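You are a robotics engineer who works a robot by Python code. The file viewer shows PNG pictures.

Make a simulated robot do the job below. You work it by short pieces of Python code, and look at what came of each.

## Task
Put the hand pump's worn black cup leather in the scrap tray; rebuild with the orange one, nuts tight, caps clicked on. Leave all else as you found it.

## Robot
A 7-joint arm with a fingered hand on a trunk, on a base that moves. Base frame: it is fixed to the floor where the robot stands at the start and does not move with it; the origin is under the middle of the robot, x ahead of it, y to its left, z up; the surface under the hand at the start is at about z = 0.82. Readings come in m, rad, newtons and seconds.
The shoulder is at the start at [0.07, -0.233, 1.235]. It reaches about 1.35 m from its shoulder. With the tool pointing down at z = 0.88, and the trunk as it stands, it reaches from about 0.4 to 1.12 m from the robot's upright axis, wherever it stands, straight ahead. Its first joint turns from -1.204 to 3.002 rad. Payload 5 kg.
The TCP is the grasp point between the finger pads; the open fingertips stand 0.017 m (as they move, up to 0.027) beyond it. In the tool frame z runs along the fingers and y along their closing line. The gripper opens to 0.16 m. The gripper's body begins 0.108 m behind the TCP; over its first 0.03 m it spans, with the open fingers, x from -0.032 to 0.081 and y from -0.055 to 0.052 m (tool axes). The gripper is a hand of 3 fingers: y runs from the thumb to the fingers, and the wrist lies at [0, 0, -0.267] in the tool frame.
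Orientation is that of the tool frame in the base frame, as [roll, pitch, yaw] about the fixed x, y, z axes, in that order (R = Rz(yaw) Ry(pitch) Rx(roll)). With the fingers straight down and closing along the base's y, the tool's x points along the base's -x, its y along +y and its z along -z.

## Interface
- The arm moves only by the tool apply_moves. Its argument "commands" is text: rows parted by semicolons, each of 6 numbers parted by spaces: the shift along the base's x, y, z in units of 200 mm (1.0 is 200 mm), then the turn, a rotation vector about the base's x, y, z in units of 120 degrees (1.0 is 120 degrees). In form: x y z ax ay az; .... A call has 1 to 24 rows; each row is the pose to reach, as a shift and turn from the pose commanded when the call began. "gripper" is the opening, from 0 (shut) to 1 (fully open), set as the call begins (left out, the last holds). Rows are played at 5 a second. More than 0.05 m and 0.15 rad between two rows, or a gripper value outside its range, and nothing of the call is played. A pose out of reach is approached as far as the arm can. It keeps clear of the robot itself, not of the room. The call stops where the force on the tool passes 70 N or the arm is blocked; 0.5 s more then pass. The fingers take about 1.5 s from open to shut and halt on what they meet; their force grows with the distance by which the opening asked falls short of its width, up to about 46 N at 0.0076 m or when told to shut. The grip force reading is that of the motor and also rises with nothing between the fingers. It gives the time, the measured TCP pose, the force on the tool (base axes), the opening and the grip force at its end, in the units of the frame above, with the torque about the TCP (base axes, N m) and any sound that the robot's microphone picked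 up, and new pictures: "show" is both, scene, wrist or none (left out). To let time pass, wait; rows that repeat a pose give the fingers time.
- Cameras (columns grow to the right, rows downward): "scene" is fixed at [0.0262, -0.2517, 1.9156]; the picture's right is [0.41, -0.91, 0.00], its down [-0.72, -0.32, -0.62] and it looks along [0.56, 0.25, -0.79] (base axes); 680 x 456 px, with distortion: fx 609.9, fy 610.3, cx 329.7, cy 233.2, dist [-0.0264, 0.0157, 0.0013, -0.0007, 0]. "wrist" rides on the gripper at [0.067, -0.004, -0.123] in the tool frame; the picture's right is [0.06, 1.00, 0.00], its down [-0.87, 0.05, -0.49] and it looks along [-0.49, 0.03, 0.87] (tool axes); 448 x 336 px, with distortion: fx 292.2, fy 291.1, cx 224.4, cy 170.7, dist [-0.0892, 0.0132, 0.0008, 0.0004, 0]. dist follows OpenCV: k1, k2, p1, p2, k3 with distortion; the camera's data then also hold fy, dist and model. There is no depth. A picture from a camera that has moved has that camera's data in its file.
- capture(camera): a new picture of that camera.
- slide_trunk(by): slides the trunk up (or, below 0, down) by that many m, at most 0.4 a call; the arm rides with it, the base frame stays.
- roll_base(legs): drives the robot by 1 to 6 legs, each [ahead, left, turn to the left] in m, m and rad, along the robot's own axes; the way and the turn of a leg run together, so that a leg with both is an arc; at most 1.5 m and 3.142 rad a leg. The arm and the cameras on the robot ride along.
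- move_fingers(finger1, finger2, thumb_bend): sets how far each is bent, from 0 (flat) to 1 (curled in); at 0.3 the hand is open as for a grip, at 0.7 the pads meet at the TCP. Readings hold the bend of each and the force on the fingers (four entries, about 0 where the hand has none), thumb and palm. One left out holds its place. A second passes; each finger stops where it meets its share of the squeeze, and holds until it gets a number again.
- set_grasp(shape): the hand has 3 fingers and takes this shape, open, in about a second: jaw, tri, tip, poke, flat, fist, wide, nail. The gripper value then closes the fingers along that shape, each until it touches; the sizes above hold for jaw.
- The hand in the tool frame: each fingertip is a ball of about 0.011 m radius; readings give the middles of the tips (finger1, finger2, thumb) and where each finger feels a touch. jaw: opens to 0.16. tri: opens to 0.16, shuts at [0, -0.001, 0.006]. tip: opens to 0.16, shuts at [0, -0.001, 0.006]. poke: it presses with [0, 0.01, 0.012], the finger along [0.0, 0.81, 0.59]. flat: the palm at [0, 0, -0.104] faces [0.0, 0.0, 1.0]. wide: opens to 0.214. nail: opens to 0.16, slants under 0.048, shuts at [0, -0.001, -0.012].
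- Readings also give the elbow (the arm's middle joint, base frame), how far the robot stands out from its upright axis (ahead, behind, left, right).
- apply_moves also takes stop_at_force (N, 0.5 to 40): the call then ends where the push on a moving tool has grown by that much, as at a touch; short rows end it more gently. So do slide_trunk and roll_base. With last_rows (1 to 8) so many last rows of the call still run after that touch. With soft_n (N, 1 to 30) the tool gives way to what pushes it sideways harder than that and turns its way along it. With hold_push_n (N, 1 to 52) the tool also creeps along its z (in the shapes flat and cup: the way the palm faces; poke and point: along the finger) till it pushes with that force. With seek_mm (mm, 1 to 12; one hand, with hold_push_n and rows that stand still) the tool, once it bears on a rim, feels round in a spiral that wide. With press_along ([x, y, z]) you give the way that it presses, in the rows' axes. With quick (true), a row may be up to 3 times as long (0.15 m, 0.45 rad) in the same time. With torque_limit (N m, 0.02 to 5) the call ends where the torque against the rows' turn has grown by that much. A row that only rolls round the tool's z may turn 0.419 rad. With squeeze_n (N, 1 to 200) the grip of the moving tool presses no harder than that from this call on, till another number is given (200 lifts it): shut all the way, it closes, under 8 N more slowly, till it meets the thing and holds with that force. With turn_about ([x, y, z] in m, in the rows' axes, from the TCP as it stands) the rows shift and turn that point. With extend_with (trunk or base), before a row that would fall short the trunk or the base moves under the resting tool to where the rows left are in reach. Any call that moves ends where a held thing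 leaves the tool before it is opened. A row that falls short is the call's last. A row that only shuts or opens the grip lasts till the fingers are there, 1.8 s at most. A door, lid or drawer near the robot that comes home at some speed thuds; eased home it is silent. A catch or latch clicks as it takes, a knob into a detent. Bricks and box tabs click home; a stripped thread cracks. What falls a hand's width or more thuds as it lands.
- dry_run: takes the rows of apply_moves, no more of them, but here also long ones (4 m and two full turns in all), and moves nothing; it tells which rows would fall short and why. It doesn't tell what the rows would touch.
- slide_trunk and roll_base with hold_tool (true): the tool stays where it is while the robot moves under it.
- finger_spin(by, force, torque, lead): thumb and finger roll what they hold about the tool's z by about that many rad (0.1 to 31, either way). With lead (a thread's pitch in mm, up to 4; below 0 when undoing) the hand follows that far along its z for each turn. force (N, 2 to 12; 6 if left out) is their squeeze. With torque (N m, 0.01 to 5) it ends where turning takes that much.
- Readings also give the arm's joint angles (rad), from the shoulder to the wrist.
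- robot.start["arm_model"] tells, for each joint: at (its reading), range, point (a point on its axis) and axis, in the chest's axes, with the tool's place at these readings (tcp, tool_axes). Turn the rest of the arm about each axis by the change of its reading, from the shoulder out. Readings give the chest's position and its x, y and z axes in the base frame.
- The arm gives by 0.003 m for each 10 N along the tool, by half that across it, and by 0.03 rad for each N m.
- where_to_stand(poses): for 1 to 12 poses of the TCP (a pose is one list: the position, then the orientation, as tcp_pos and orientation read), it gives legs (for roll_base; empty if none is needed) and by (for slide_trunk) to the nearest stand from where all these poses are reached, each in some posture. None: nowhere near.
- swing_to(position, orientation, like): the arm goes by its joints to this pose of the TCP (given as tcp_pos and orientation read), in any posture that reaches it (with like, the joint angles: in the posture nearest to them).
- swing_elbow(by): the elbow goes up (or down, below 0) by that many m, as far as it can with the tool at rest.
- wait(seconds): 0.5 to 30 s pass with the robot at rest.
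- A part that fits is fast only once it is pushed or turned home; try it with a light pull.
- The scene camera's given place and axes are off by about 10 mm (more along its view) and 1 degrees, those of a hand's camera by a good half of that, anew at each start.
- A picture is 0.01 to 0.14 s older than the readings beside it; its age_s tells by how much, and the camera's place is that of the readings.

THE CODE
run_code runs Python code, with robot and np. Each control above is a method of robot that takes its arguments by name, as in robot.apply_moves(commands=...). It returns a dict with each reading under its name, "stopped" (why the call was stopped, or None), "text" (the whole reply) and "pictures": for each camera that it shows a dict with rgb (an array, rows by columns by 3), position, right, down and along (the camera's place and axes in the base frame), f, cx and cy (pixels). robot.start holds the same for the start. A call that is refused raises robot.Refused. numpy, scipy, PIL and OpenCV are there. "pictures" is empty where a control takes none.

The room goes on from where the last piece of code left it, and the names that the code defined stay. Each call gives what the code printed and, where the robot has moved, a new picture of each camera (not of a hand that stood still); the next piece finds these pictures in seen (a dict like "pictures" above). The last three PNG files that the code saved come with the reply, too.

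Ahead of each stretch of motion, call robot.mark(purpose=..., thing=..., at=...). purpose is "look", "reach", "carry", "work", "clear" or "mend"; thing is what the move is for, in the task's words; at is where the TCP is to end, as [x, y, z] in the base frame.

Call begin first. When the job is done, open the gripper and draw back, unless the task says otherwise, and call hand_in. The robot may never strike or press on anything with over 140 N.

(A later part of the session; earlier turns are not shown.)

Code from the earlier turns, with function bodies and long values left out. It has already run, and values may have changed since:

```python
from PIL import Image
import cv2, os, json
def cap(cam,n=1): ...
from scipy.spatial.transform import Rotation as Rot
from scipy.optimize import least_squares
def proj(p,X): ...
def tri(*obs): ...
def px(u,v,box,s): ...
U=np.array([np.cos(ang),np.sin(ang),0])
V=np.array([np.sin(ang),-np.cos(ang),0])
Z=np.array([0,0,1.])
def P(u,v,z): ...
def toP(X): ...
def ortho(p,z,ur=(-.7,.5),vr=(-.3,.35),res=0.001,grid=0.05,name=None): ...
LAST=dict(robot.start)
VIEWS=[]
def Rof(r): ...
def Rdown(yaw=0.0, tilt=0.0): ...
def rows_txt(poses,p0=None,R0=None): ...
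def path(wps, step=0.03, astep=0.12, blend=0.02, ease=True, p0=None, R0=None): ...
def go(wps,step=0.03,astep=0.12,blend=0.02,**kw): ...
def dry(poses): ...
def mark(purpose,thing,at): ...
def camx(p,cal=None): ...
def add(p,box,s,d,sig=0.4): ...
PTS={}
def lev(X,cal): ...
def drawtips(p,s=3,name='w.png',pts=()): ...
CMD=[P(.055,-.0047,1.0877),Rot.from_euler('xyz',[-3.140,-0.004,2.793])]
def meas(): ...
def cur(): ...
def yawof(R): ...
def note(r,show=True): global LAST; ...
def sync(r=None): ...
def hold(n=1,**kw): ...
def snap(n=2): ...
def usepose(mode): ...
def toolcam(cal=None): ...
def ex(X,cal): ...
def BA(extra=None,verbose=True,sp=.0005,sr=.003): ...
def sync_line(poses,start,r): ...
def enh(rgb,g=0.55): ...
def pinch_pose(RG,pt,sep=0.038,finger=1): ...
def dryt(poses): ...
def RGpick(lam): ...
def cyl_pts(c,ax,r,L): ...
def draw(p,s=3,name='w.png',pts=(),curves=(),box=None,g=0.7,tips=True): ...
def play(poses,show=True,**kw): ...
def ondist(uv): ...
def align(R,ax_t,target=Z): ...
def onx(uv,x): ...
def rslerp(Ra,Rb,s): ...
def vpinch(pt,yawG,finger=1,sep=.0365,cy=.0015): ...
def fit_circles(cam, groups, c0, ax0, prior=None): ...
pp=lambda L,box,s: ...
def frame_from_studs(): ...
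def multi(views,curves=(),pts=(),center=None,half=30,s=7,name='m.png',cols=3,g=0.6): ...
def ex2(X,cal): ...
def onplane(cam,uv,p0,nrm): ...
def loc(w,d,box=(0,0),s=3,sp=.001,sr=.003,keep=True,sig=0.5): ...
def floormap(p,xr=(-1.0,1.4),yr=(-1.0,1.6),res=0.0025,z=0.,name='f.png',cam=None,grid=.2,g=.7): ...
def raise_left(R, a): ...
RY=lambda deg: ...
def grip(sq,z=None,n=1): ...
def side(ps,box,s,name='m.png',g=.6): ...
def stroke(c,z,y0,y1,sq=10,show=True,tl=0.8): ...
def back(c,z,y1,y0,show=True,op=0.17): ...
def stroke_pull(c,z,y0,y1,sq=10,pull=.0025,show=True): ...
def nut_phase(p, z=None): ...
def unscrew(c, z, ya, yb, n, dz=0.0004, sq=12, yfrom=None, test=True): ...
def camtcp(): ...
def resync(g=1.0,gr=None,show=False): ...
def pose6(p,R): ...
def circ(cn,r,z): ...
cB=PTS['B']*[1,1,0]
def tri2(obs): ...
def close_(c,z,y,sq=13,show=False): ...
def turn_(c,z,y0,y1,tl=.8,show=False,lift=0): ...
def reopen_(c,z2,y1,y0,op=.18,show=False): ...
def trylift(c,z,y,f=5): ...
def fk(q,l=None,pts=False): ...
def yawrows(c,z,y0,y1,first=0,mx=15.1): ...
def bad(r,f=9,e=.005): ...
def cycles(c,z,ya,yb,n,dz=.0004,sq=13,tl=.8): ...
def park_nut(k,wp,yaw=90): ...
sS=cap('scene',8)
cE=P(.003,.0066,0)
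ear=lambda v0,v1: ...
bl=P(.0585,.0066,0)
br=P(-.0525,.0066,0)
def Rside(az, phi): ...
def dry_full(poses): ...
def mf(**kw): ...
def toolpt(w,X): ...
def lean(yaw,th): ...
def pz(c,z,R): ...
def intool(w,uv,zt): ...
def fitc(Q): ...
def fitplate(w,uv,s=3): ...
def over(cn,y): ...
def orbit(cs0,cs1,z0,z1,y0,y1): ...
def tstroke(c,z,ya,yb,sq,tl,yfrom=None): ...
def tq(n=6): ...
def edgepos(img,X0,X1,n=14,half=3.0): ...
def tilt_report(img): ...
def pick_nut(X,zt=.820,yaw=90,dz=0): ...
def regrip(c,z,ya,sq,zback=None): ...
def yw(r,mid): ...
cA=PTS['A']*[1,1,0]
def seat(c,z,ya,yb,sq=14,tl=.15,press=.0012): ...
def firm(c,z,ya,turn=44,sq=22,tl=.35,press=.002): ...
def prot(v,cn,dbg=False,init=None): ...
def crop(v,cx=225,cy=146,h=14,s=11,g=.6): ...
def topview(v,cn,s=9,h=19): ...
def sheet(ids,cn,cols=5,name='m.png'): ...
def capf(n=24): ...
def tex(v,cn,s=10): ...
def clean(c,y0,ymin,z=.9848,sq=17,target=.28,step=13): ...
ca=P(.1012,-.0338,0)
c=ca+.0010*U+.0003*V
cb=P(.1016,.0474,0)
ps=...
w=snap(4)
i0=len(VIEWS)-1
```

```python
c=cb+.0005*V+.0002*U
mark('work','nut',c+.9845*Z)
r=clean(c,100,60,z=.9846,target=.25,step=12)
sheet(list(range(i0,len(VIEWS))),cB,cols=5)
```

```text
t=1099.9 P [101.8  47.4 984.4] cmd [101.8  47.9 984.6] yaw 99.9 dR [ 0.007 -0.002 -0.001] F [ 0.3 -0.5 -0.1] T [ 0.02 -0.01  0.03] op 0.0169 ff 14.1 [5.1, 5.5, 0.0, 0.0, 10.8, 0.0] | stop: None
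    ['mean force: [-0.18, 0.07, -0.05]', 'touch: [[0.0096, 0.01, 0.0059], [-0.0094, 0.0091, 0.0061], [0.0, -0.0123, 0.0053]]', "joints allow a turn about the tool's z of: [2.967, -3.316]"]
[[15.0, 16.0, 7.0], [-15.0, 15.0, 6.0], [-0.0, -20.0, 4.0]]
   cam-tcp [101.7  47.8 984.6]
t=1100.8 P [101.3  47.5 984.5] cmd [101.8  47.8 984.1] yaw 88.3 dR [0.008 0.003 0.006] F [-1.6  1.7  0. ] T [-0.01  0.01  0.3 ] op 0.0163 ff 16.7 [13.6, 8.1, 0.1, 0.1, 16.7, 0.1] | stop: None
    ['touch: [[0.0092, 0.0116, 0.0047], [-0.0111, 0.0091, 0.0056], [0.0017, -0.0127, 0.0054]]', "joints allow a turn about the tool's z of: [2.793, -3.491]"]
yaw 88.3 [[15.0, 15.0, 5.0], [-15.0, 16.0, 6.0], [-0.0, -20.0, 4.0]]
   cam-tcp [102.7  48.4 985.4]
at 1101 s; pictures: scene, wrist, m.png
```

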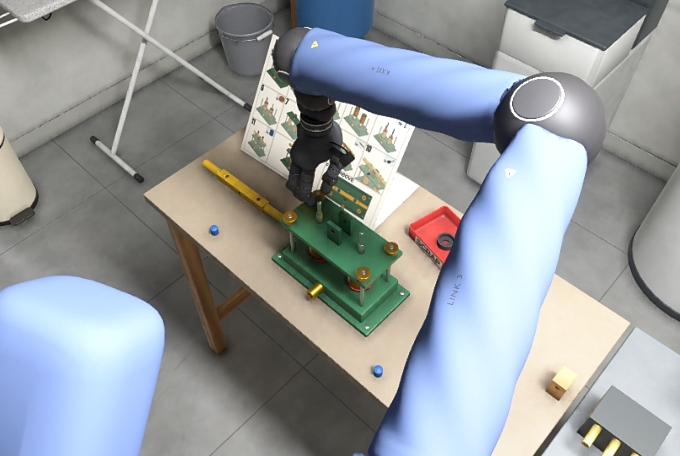

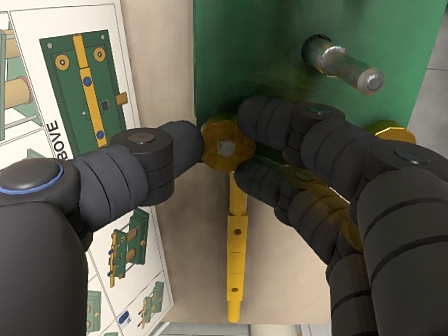

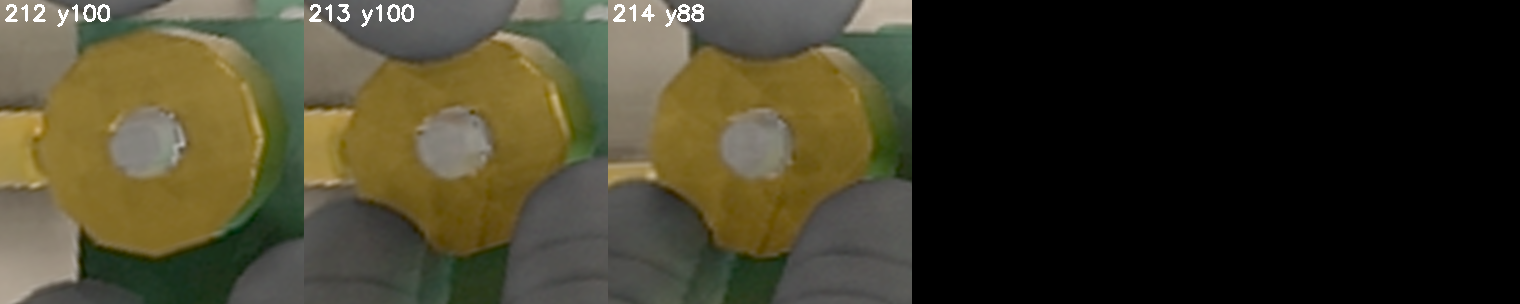

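```python
mark('clear','nut',c+1.01*Z)
r=play([(c+.985*Z,RY(89))]*2,gripper=.28,show=False)
X=P(.293,.0262,0)
ps=path([(c+1.010*Z,RY(90)),(P(.155,.04,1.012),RY(90)),(P(.265,.028,.95),RY(90)),(X+.872*Z,RY(90))],step=.028,astep=.13,blend=.016)
print(len(ps),dry_full(ps))
mark('reach','lever',X+.84*Z)
r=play(ps)
w=snap(6); w['tcp'],w['R']=w['cmd']
draw(w,3,'w.png',[],[circ(P(.284,.0275,0),.005,.84),circ(P(.395,.025,0),.005,.84)])
print(LAST['shape'])
tilt_report(cap('scene',12))
```

```text
12 every row is in reach
t=1105.4 P [292.1  25.3 872. ] cmd [293.   26.2 872. ] yaw 89.9 dR [ 0.009  0.    -0.001] F [-0.6 -0.7 -0.4] T [-0.    0.02  0.05] op 0.0453 ff 0.0 [0.1, 0.1, 0.0, 0.0, 0.0, 0.0] | stop: None
    ["joints allow a turn about the tool's z of: [2.967, -2.269]"]
   cam-tcp [294.   26.6 872.7]
tip
left edge near A: 0.80 px vs start, 0.17 vs placed
left edge near B: 0.65 px vs start, 0.06 vs placed
right edge near C: 0.75 px vs start, 0.74 vs placed
front edge near A: 1.09 px vs start, 0.99 vs placed
ear top: -0.74 px vs start, -0.73 vs placed
at 1105 s; pictures: scene, wrist, w.png
```

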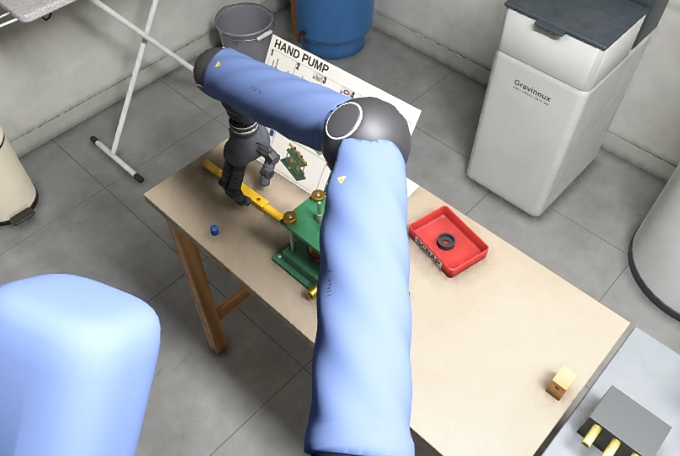

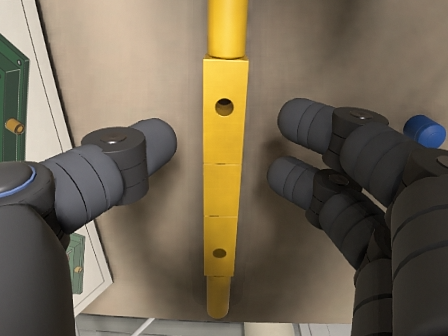

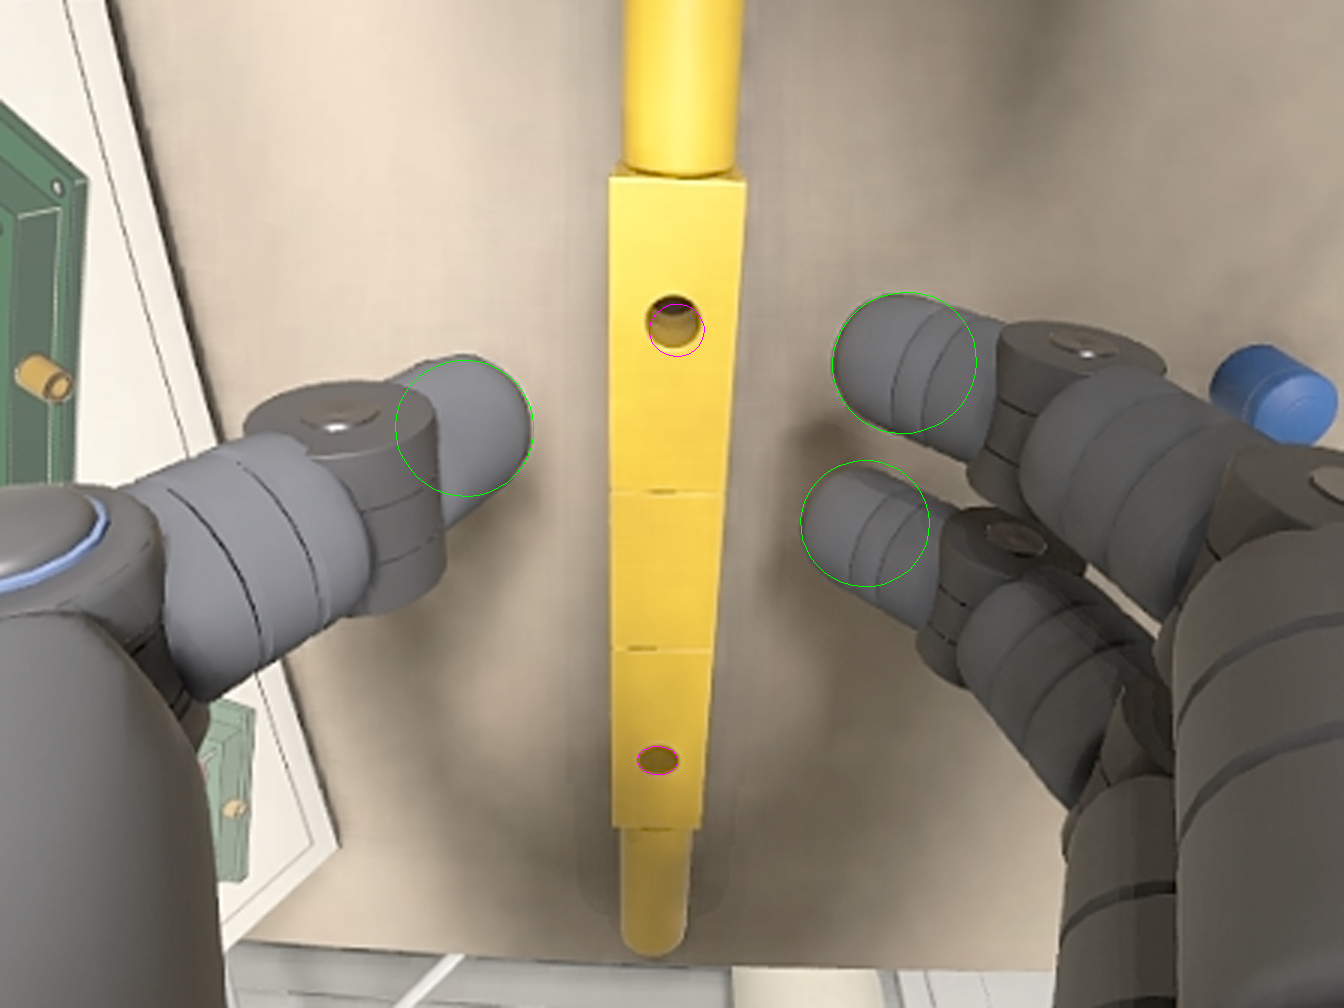

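```python
X=P(.293,.0276,0)
mark('reach','lever',X+.839*Z)
r=play([(X+z*Z,RY(91.5)) for z in (.862,.851,.843,.8394)])
zc=CMD[0][2]
if r['force'][2]>1.5: zc+=.0008
elif r['tcp_pos'][2]>.8402: zc-=.0008
r=play([(X+zc*Z,RY(91.5))]*4,gripper=0.0,squeeze_n=42)
mark('carry','lever',X+.87*Z)
r=play([(X+(zc+z)*Z,RY(91.5)) for z in (.004,.012,.022,.030)])
w=snap(6); w['tcp'],w['R']=w['cmd']; wL=w
draw(w,3,'w.png',[],[])
```

```text
t=1106.5 P [292.8  28.5 839.1] cmd [293.   27.6 839.4] yaw 91.3 dR [ 0.007  0.002 -0.004] F [-1.  -0.5 -1.1] T [-0.02 -0.02  0.  ] op 0.0453 ff 0.0 [0.0, 0.0, 0.0, 0.0, 0.1, 0.0] | stop: None
    ["joints allow a turn about the tool's z of: [2.967, -2.094]"]
t=1108.5 P [292.9  28.4 838.6] cmd [293.   27.6 839.4] yaw 91.3 dR [ 0.007  0.002 -0.004] F [-0.5  0.3  0.6] T [ 0.03 -0.   -0.01] op 0.0196 ff 41.9 [18.5, 19.7, 0.0, 0.1, 38.3, 0.1] | stop: None
    ['mean force: [0.08, -0.08, -0.01]', 'touch: [[0.0154, 0.0133, 0.0055], [-0.0153, 0.0129, 0.0051], [-0.0004, -0.0104, 0.0041]]', "joints allow a turn about the tool's z of: [2.967, -2.094]"]
t=1109.7 P [293.   27.1 870.4] cmd [293.   27.6 869.4] yaw 91.3 dR [ 0.006 -0.001 -0.004] F [-0.2  0.2 -2. ] T [-0.02 -0.1   0.  ] op 0.0195 ff 41.7 [19.2, 19.0, 0.0, 0.0, 38.1, 0.1] | stop: None
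    ['touch: [[0.0149, 0.0132, 0.0047], [-0.0148, 0.013, 0.0054], [-0.0002, -0.0096, 0.004]]', "joints allow a turn about the tool's z of: [2.967, -2.094]"]
   cam-tcp [294.6  28.6 870.6]
at 1110 s; pictures: scene, wrist, w.png
```

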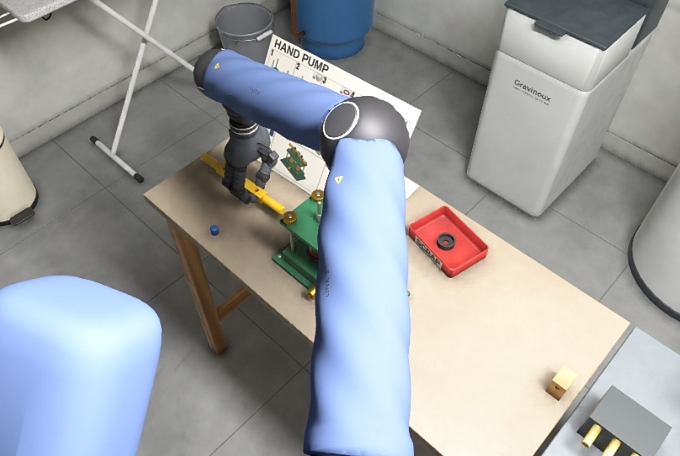

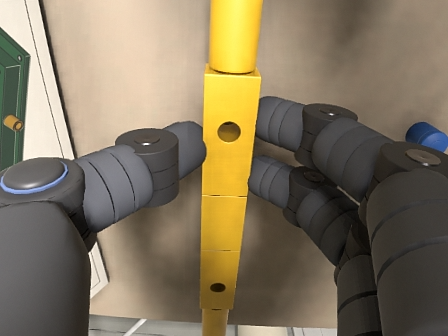

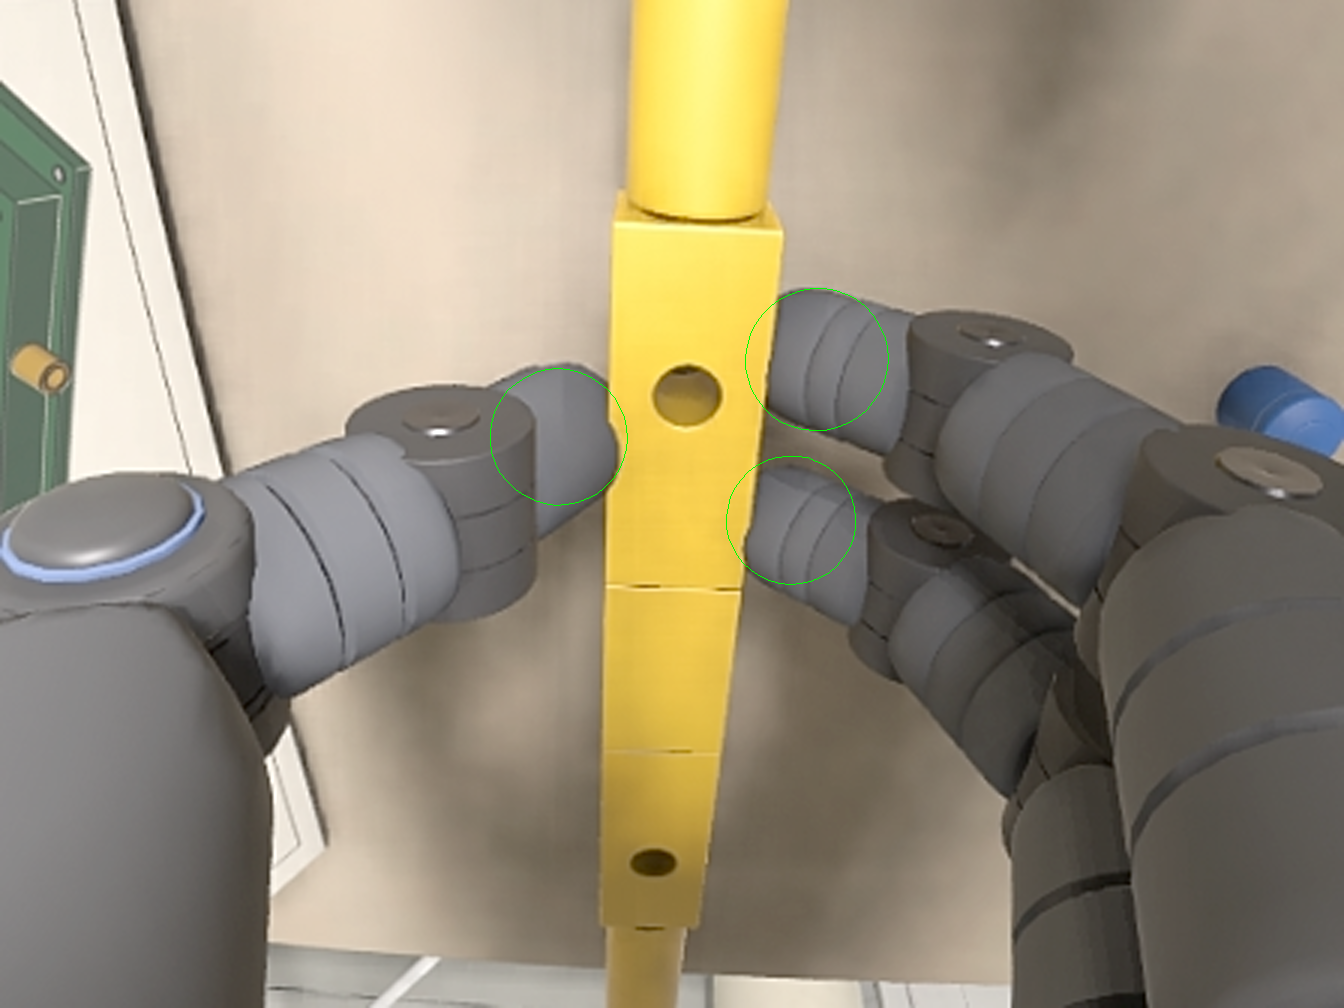

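```python
w0=VIEWS[-2]; w0['tcp'],w0['R']=w0['cmd']
o0=[(610,177),(745,180),(612,827),(701,826),(673,322),(658,760)]
def on_z(v,uv,z):
    cam=camx(v); f=lambda q:proj(cam,np.r_[q,z])-uv
    return np.r_[least_squares(f,v['tcp'][:2],x_scale=.001).x,z]
M=np.array([toP(on_z(w0,px(*o,(0,0),3),.840)) for o in o0]); print((M*1000).round(1))
print('holes',np.linalg.norm(M[4]-M[5]),'len',np.linalg.norm((M[0]+M[1]-M[2]-M[3])/2),'w',np.linalg.norm(M[0]-M[1]),np.linalg.norm(M[2]-M[3]))
# lever model: x toward the right end (as tool x), y toward the fingers, z down; origin right hole on top
LM=np.array([[.0249,-.01125,0],[.0249,.01125,0],[-.1359,-.01125,0],[-.1359,.01125,0],[0,0,0],[-.111,0,0]])
def levfit(v,obs,box=(0,0),s=3,idx=range(6)):
    cam=camx(v); uv=np.array([px(*o,box,s) for o in obs])
    def f(x):
        T=x[:3]+Rot.from_rotvec(x[3:]).apply(LM[list(idx)])
        return np.r_[(proj(cam,v['tcp']+v['R'].apply(T))-uv).ravel(),x[3]/.01]
    s_=least_squares(f,[.01,0,0,0,0,0],x_scale=.001); x=s_.x
    print('hole R in tool',(x[:3]*1000).round(1),'rot deg',np.degrees(x[3:]).round(2),'res',s_.fun.round(1))
    return x
x0=levfit(w0,o0)
xL=levfit(wL,[(614,221),(782,231),(599,925),(697,928),(686,396),(653,862)])
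```

```text
[[257.5  40.5 840. ]
 [256.5  17.7 840. ]
 [421.1  35.6 840. ]
 [418.9  12.1 840. ]
 [282.4  28.2 840. ]
 [394.9  24.8 840. ]]
holes 0.11250635441984423 len 0.16308817482717974 w 0.022886746568942233 0.023595576957188728
hole R in tool [11.6 -2.1 28.9] rot deg [ 0.09  0.33 -1.83] res [-0.1 -0.2  0.1  0.3  0.4 -0.6 -0.5  0.6 -0.1 -0.1  0.2  0.   0.2]
hole R in tool [11.1  0.2 -3.4] rot deg [ 0.04  1.72 -0.35] res [-0.1 -0.   0.1  0.1  0.4 -0.2 -0.3  0.2  0.  -0.2 -0.1  0.1  0.1]
at 1110 s; pictures: none, as the robot has not moved
```

```python
RL=Rot.from_rotvec(V*np.radians(1.5))*RY(89.7)
if RL.apply([-1,0,0])[2]<0: RL=Rot.from_rotvec(-V*np.radians(1.5))*RY(89.7)
print(RL.apply([-1,0,0]))
hR=np.array([.0111,.0002,-.001])
tg=br*[1,1,0]+1.060*Z-RL.apply(hR); print(toP(tg))
ps=path([(P(.285,.024,.99),RY(91)),(P(.22,.016,1.072),RL),(P(-.02,.007,1.074),RL),(tg,RL)],step=.024,astep=.1,blend=.03)
print(len(ps),dry_full(ps[:24]))
mark('carry','lever',tg-.0485*Z)
r=play(ps)
w=snap(6); w['tcp'],w['R']=w['cmd']
ks=['A','B','C','D','sNR','sFR','eL','eR']
draw(w,3,'w.png',[PTS[k] for k in ks]+[br*[1,1,0]+1.026*Z,bl*[1,1,0]+1.026*Z],[])
print({k:((proj(camx(w),PTS[k])+.5)*3-.5).round() for k in ks})
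s=cap('scene',10)
multi([s],center=cE*[1,1,0]+1.02*Z,half=60,s=8,name='m.png',cols=1)
```

```text
[0.3452 0.9382 0.0262]
[-0.0414  0.0069  1.0593]
22 every row is in reach
t=1115.2 P [ -42.1    6.6 1059.1] cmd [ -41.4    6.9 1059.3] yaw 89.7 dR [ 0.003  0.003 -0.001] F [-0.2  0.2 -3.1] T [-0.04 -0.1   0.02] op 0.0194 ff 41.6 [18.6, 20.3, 0.1, 0.0, 39.0, 0.0] | stop: None
    ['touch: [[0.0154, 0.0122, 0.0044], [-0.0149, 0.0125, 0.0055], [0.0, -0.0115, 0.0042]]', "joints allow a turn about the tool's z of: [2.618, -3.491]"]
   cam-tcp [ -42.2    7.5 1060.1]
{'A': array([780., 741.]), 'B': array([527., 728.]), 'C': array([896.,  59.]), 'D': array([502.,  31.]), 'sNR': array([863., -66.]), 'sFR': array([536., -89.]), 'eL': array([751., 592.]), 'eR': array([765., 479.])}
(279, 158)
at 1115 s; pictures: scene, wrist, w.png, m.png
```

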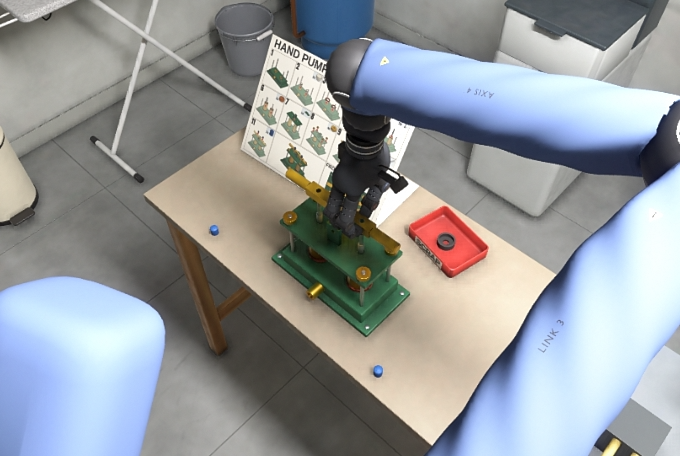

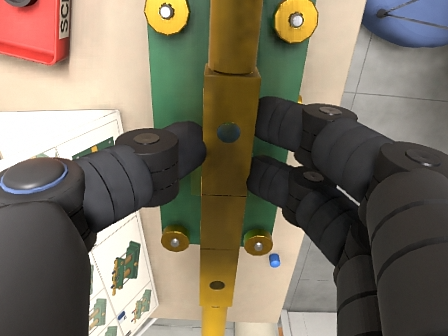

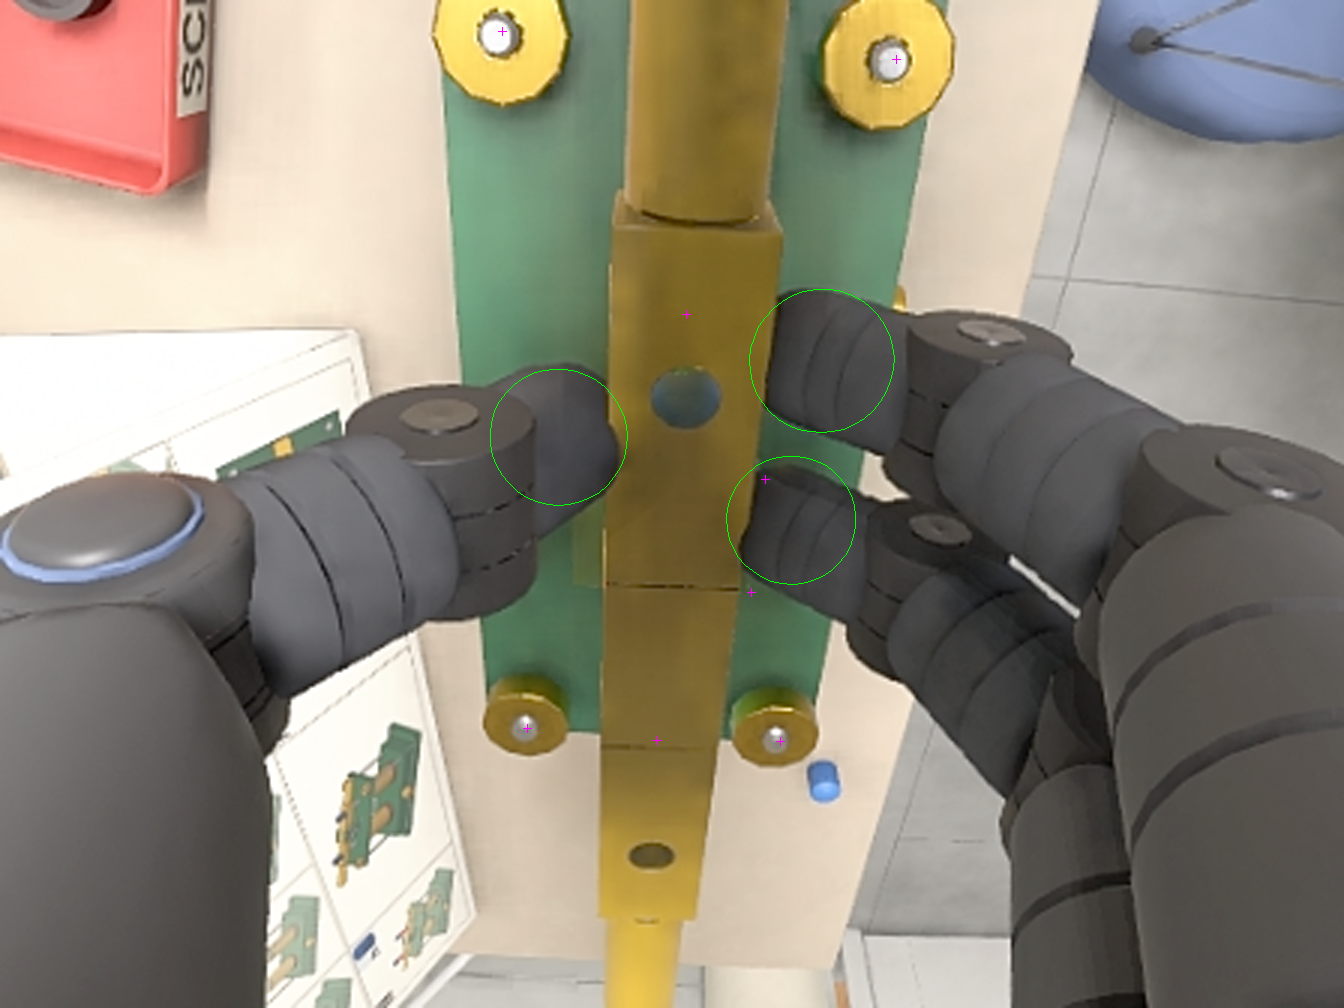

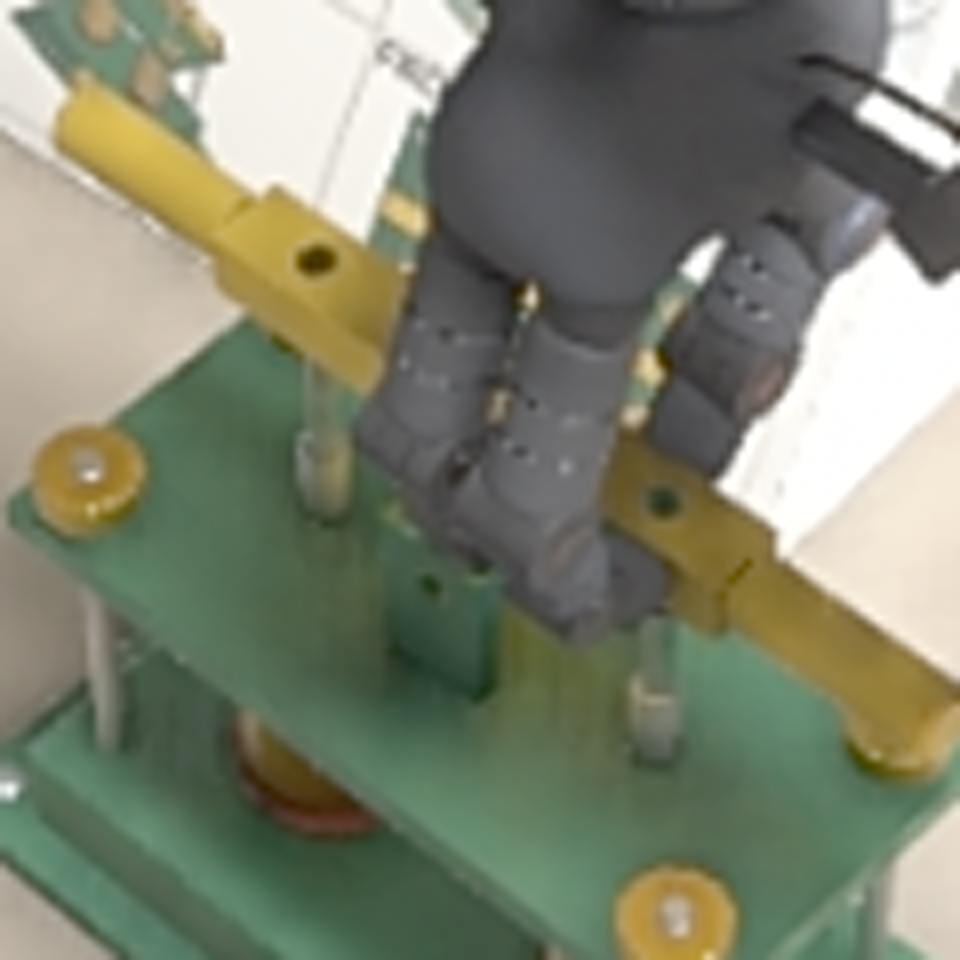

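```python
d=loc(w,{'A':(775,741),'B':(526,729),'C':(889,62),'D':(497,35)},keep=False,sp=.0015,sr=.004)
draw(w,8,'w.png',[],[],(185,55,275,160),tips=False)
draw(w,8,'m.png',[],[],(185,235,255,320),tips=False)
xL2=levfit(w,[(613,223),(782,233),(599,915),(696,918),(685,397),(651,856)])
for nm,p in (('R',LM[4]),('L',LM[5])):
    for dz in (0,.02):
        T=xL2[:3]+[0,0,.0025]+Rot.from_rotvec(xL2[3:]-[0,np.radians(.33),0]).apply(p+[0,0,dz]); print(nm,dz,(toP(w['tcp']+w['R'].apply(T))*1000).round(1))
# rod tips from the views on the way
for i,rod in ((205,br),(203,br),(214,bl),(212,bl),(209,bl)):
    v=VIEWS[i]; v['tcp'],v['R']=v['cmd']
multi([VIEWS[i] for i in (203,185)],curves=[circ(br,.004,1.0235),circ(br,.0025,1.026),circ(br,.0075,.967),circ(br,.006,.9914)],center=br*[1,1,0]+1.0*Z,half=55,s=6,name='a.png',cols=2)
```

```text
loc d [-0.8 -1.   0.6] [ 0.0006 -0.0002 -0.0008] res px [ 0.4 -0.  -0.5 -0.1  0.1 -0.   0.   0.1]
hole R in tool [11.1  0.1 -3.9] rot deg [ 0.05  2.97 -0.28] res [-0.2 -0.1  0.1  0.1  0.2 -0.  -0.4  0.4  0.1 -0.   0.3 -0.4  0.1]
R 0 [ -53.3    5.7 1061. ]
R 0.02 [ -53.7    5.7 1041. ]
L 0 [  57.7    5.9 1058.8]
L 0.02 [  57.3    5.9 1038.8]
(186, 204) (99, 184)
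at 1115 s; pictures: w.png, m.png, a.png
```

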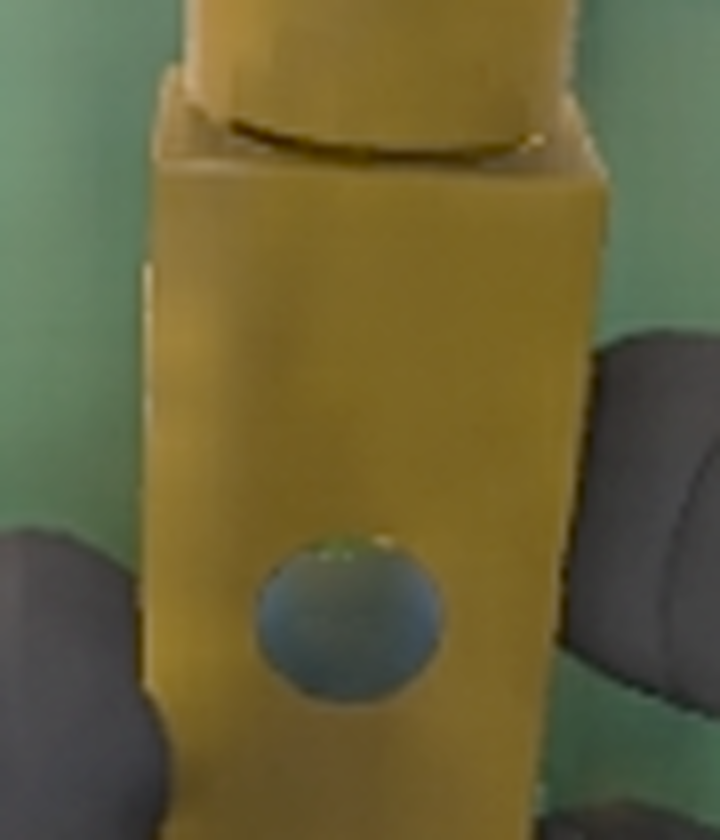

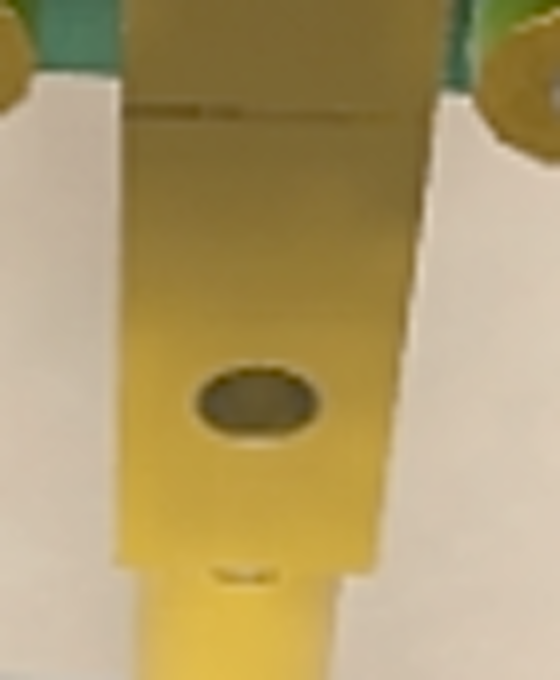

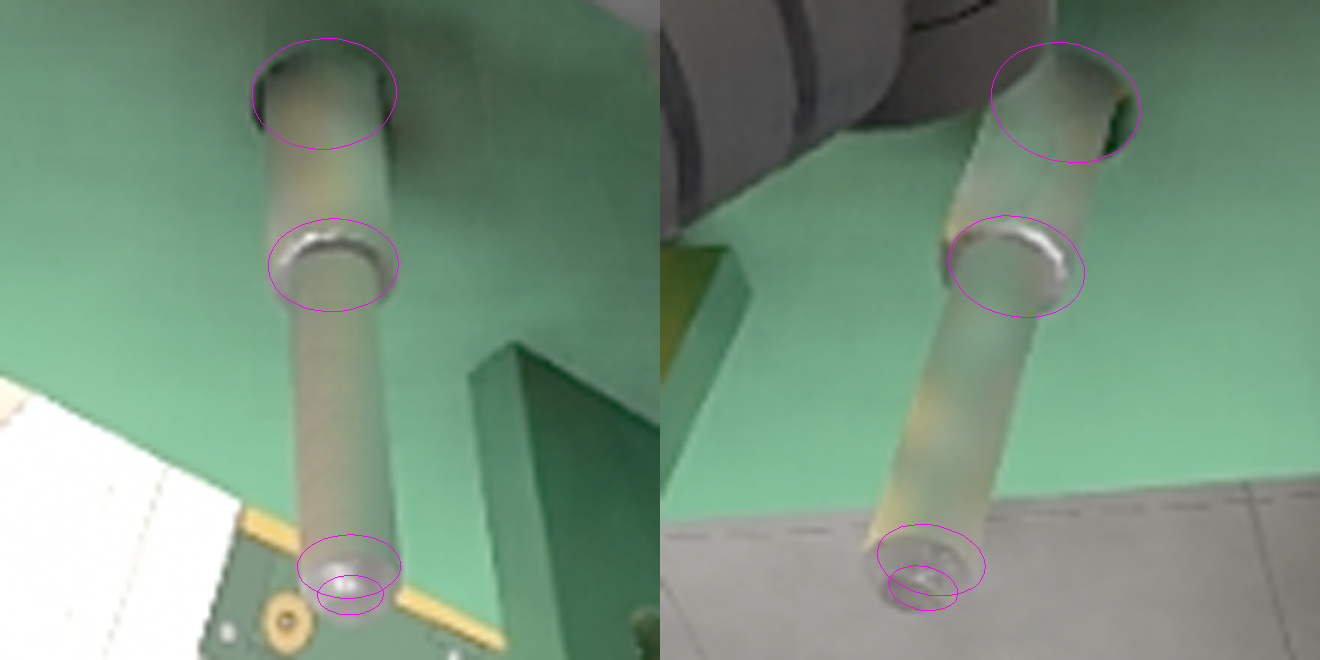

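```python
RL=Rot.from_rotvec(-V*np.radians(3.1))*RY(89.7)
if RL.apply([-1,0,0])[2]<0: RL=Rot.from_rotvec(V*np.radians(3.1))*RY(89.7)
print(RL.apply([-1,0,0]))
t0=CMD[0]*[1,1,0]+.0003*U+.0008*V
mark('carry','lever',t0+1.0105*Z)
r=play([(t0+z*Z,RL) for z in (1.056,1.051,1.046,1.041,1.036,1.031,1.026,1.021,1.016,1.012,1.009,1.007)],stop_at_force=4)
w=snap(6); w['tcp'],w['R']=w['cmd']
draw(w,3,'w.png',[],[])
s=cap('scene',10)
multi([s],center=cE*[1,1,0]+1.0*Z,half=60,s=8,name='m.png',cols=1)
```

```text
[0.3448 0.9371 0.0541]
t=1118.2 P [ -42.     7.  1009.1] cmd [ -41.1    7.7 1009.1] yaw 89.8 dR [ 0.005 -0.     0.003] F [ 0.1  0.3 -1.8] T [ 0.03 -0.13  0.  ] op 0.0195 ff 42.0 [18.8, 19.8, 0.0, 0.1, 39.4, 0.0] | stop: stopped in row 12: the force on the tool changed by as much as was asked; the commanded pose now lies on the row's line, as far along as the tool got
    ['touch: [[0.0152, 0.0119, 0.0051], [-0.015, 0.0124, 0.0063], [0.0004, -0.0109, 0.0043]]', "joints allow a turn about the tool's z of: [2.618, -3.491]", "stopped in row 12: the force on the tool changed by as much as was asked; the commanded pose now lies on the row's line, as far along as the tool got"]
   cam-tcp [ -41.6    8.1 1009.5]
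(279, 165)
at 1118 s; pictures: scene, wrist, w.png, m.png
```

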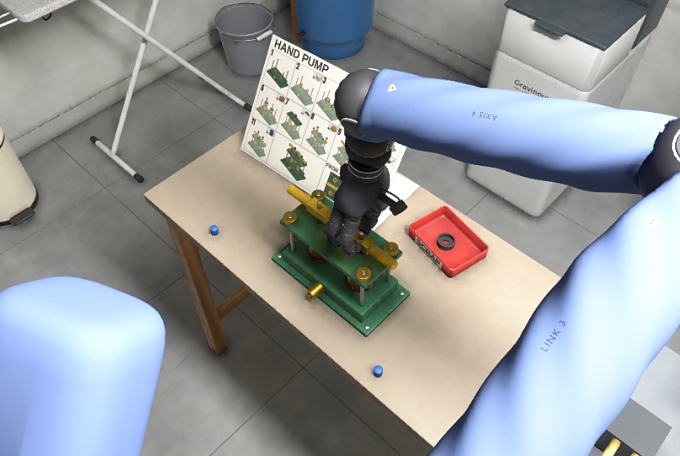

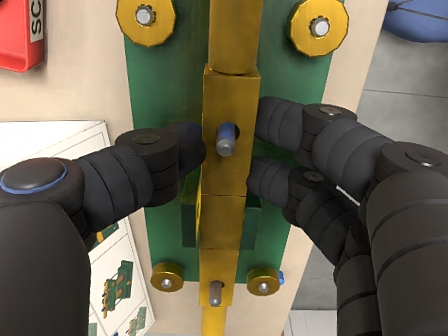

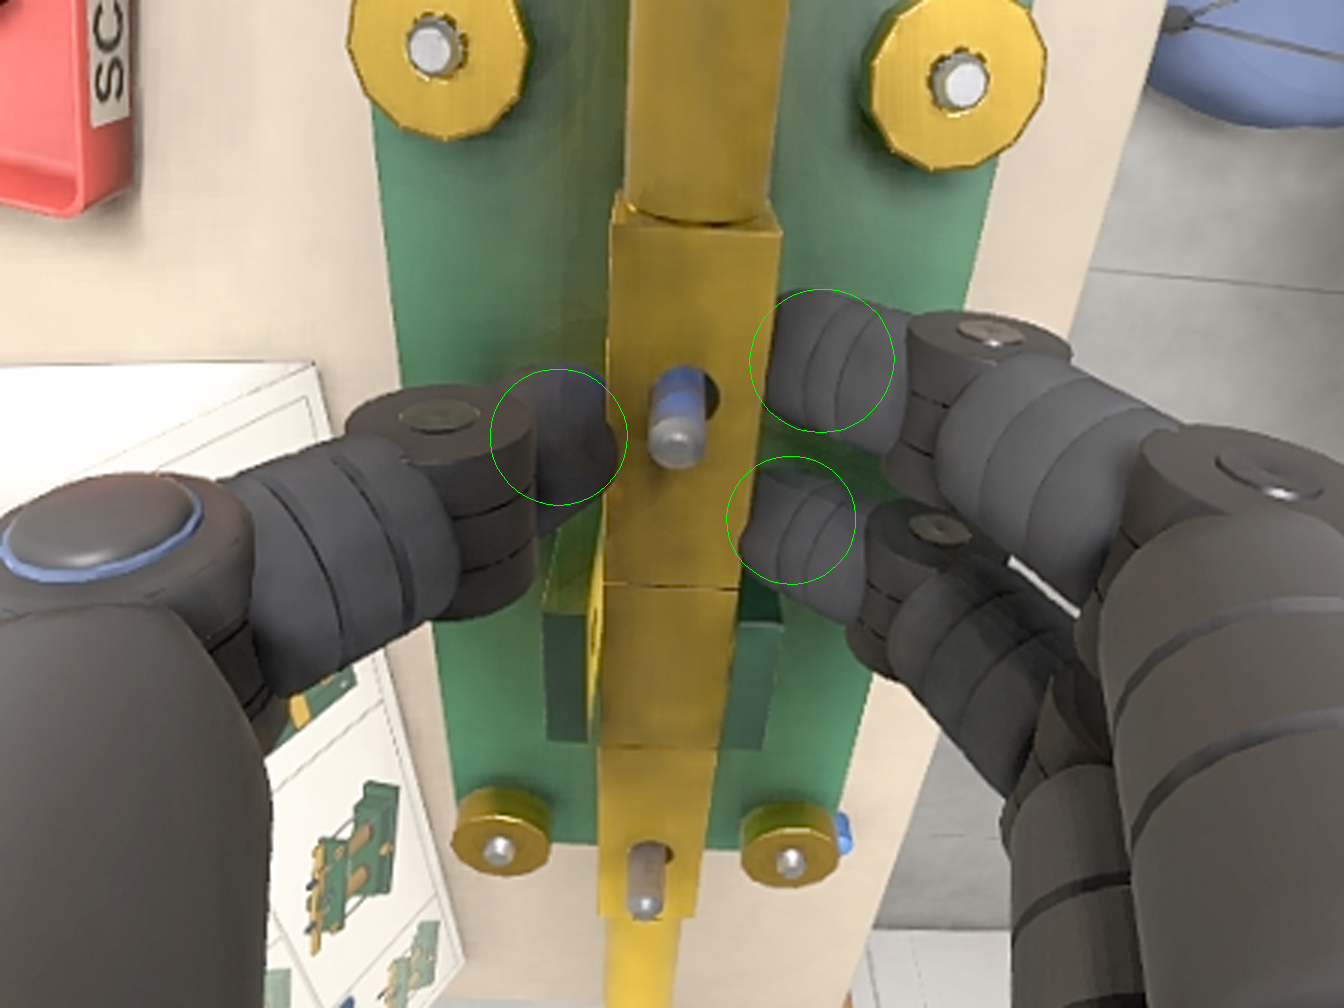

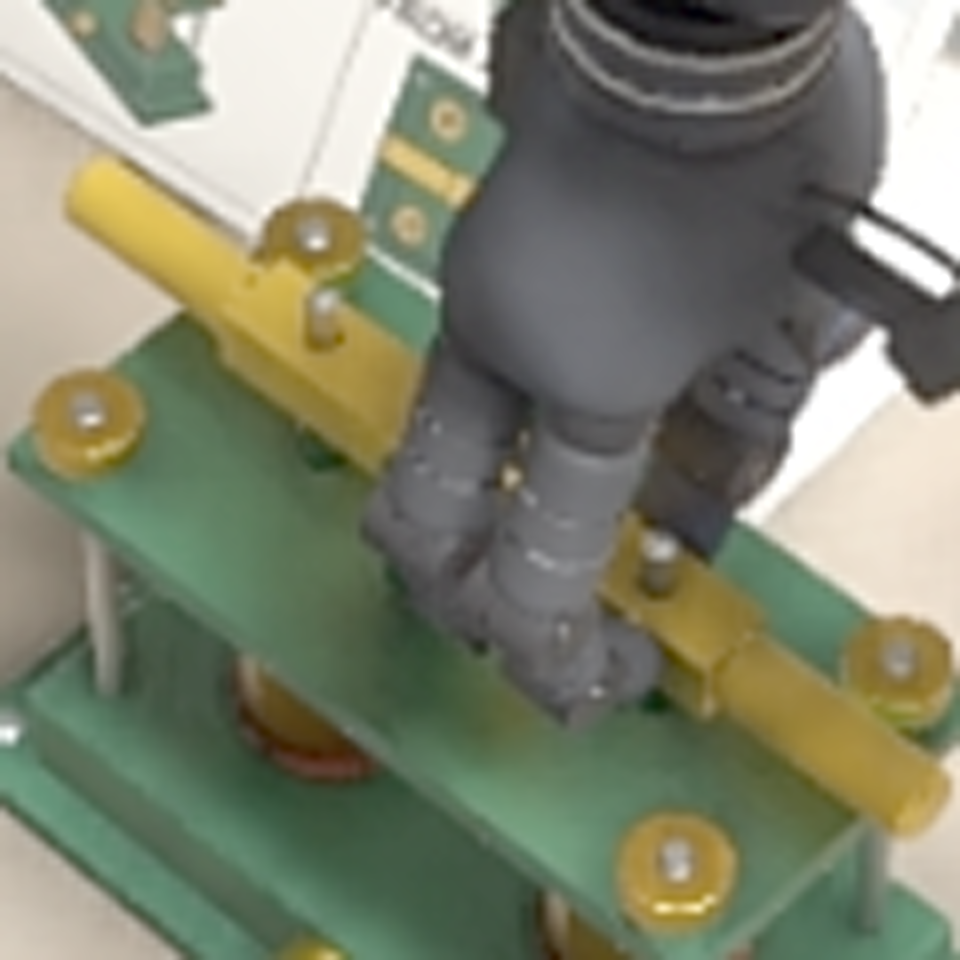

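```python
a=floormap(VIEWS[15],xr=(-.9,1.0),yr=(-1.1,.9),res=.003,name='f1.png')
b=floormap(VIEWS[16],xr=(-.9,1.0),yr=(-1.1,.9),res=.003,name='f2.png')
Image.fromarray(np.hstack([a,b])).save('m.png'); os.remove('f1.png'); os.remove('f2.png')
Image.fromarray(np.hstack([cv2.resize(enh(VIEWS[i]['rgb'],.8),None,fx=2,fy=2) for i in (15,16)])).save('w.png')
c_=floormap(sS,xr=(-.1,1.3),yr=(-.9,.8),res=.002,z=.82,name='a.png')
```

```text
at 1118 s; pictures: m.png, w.png, a.png
```

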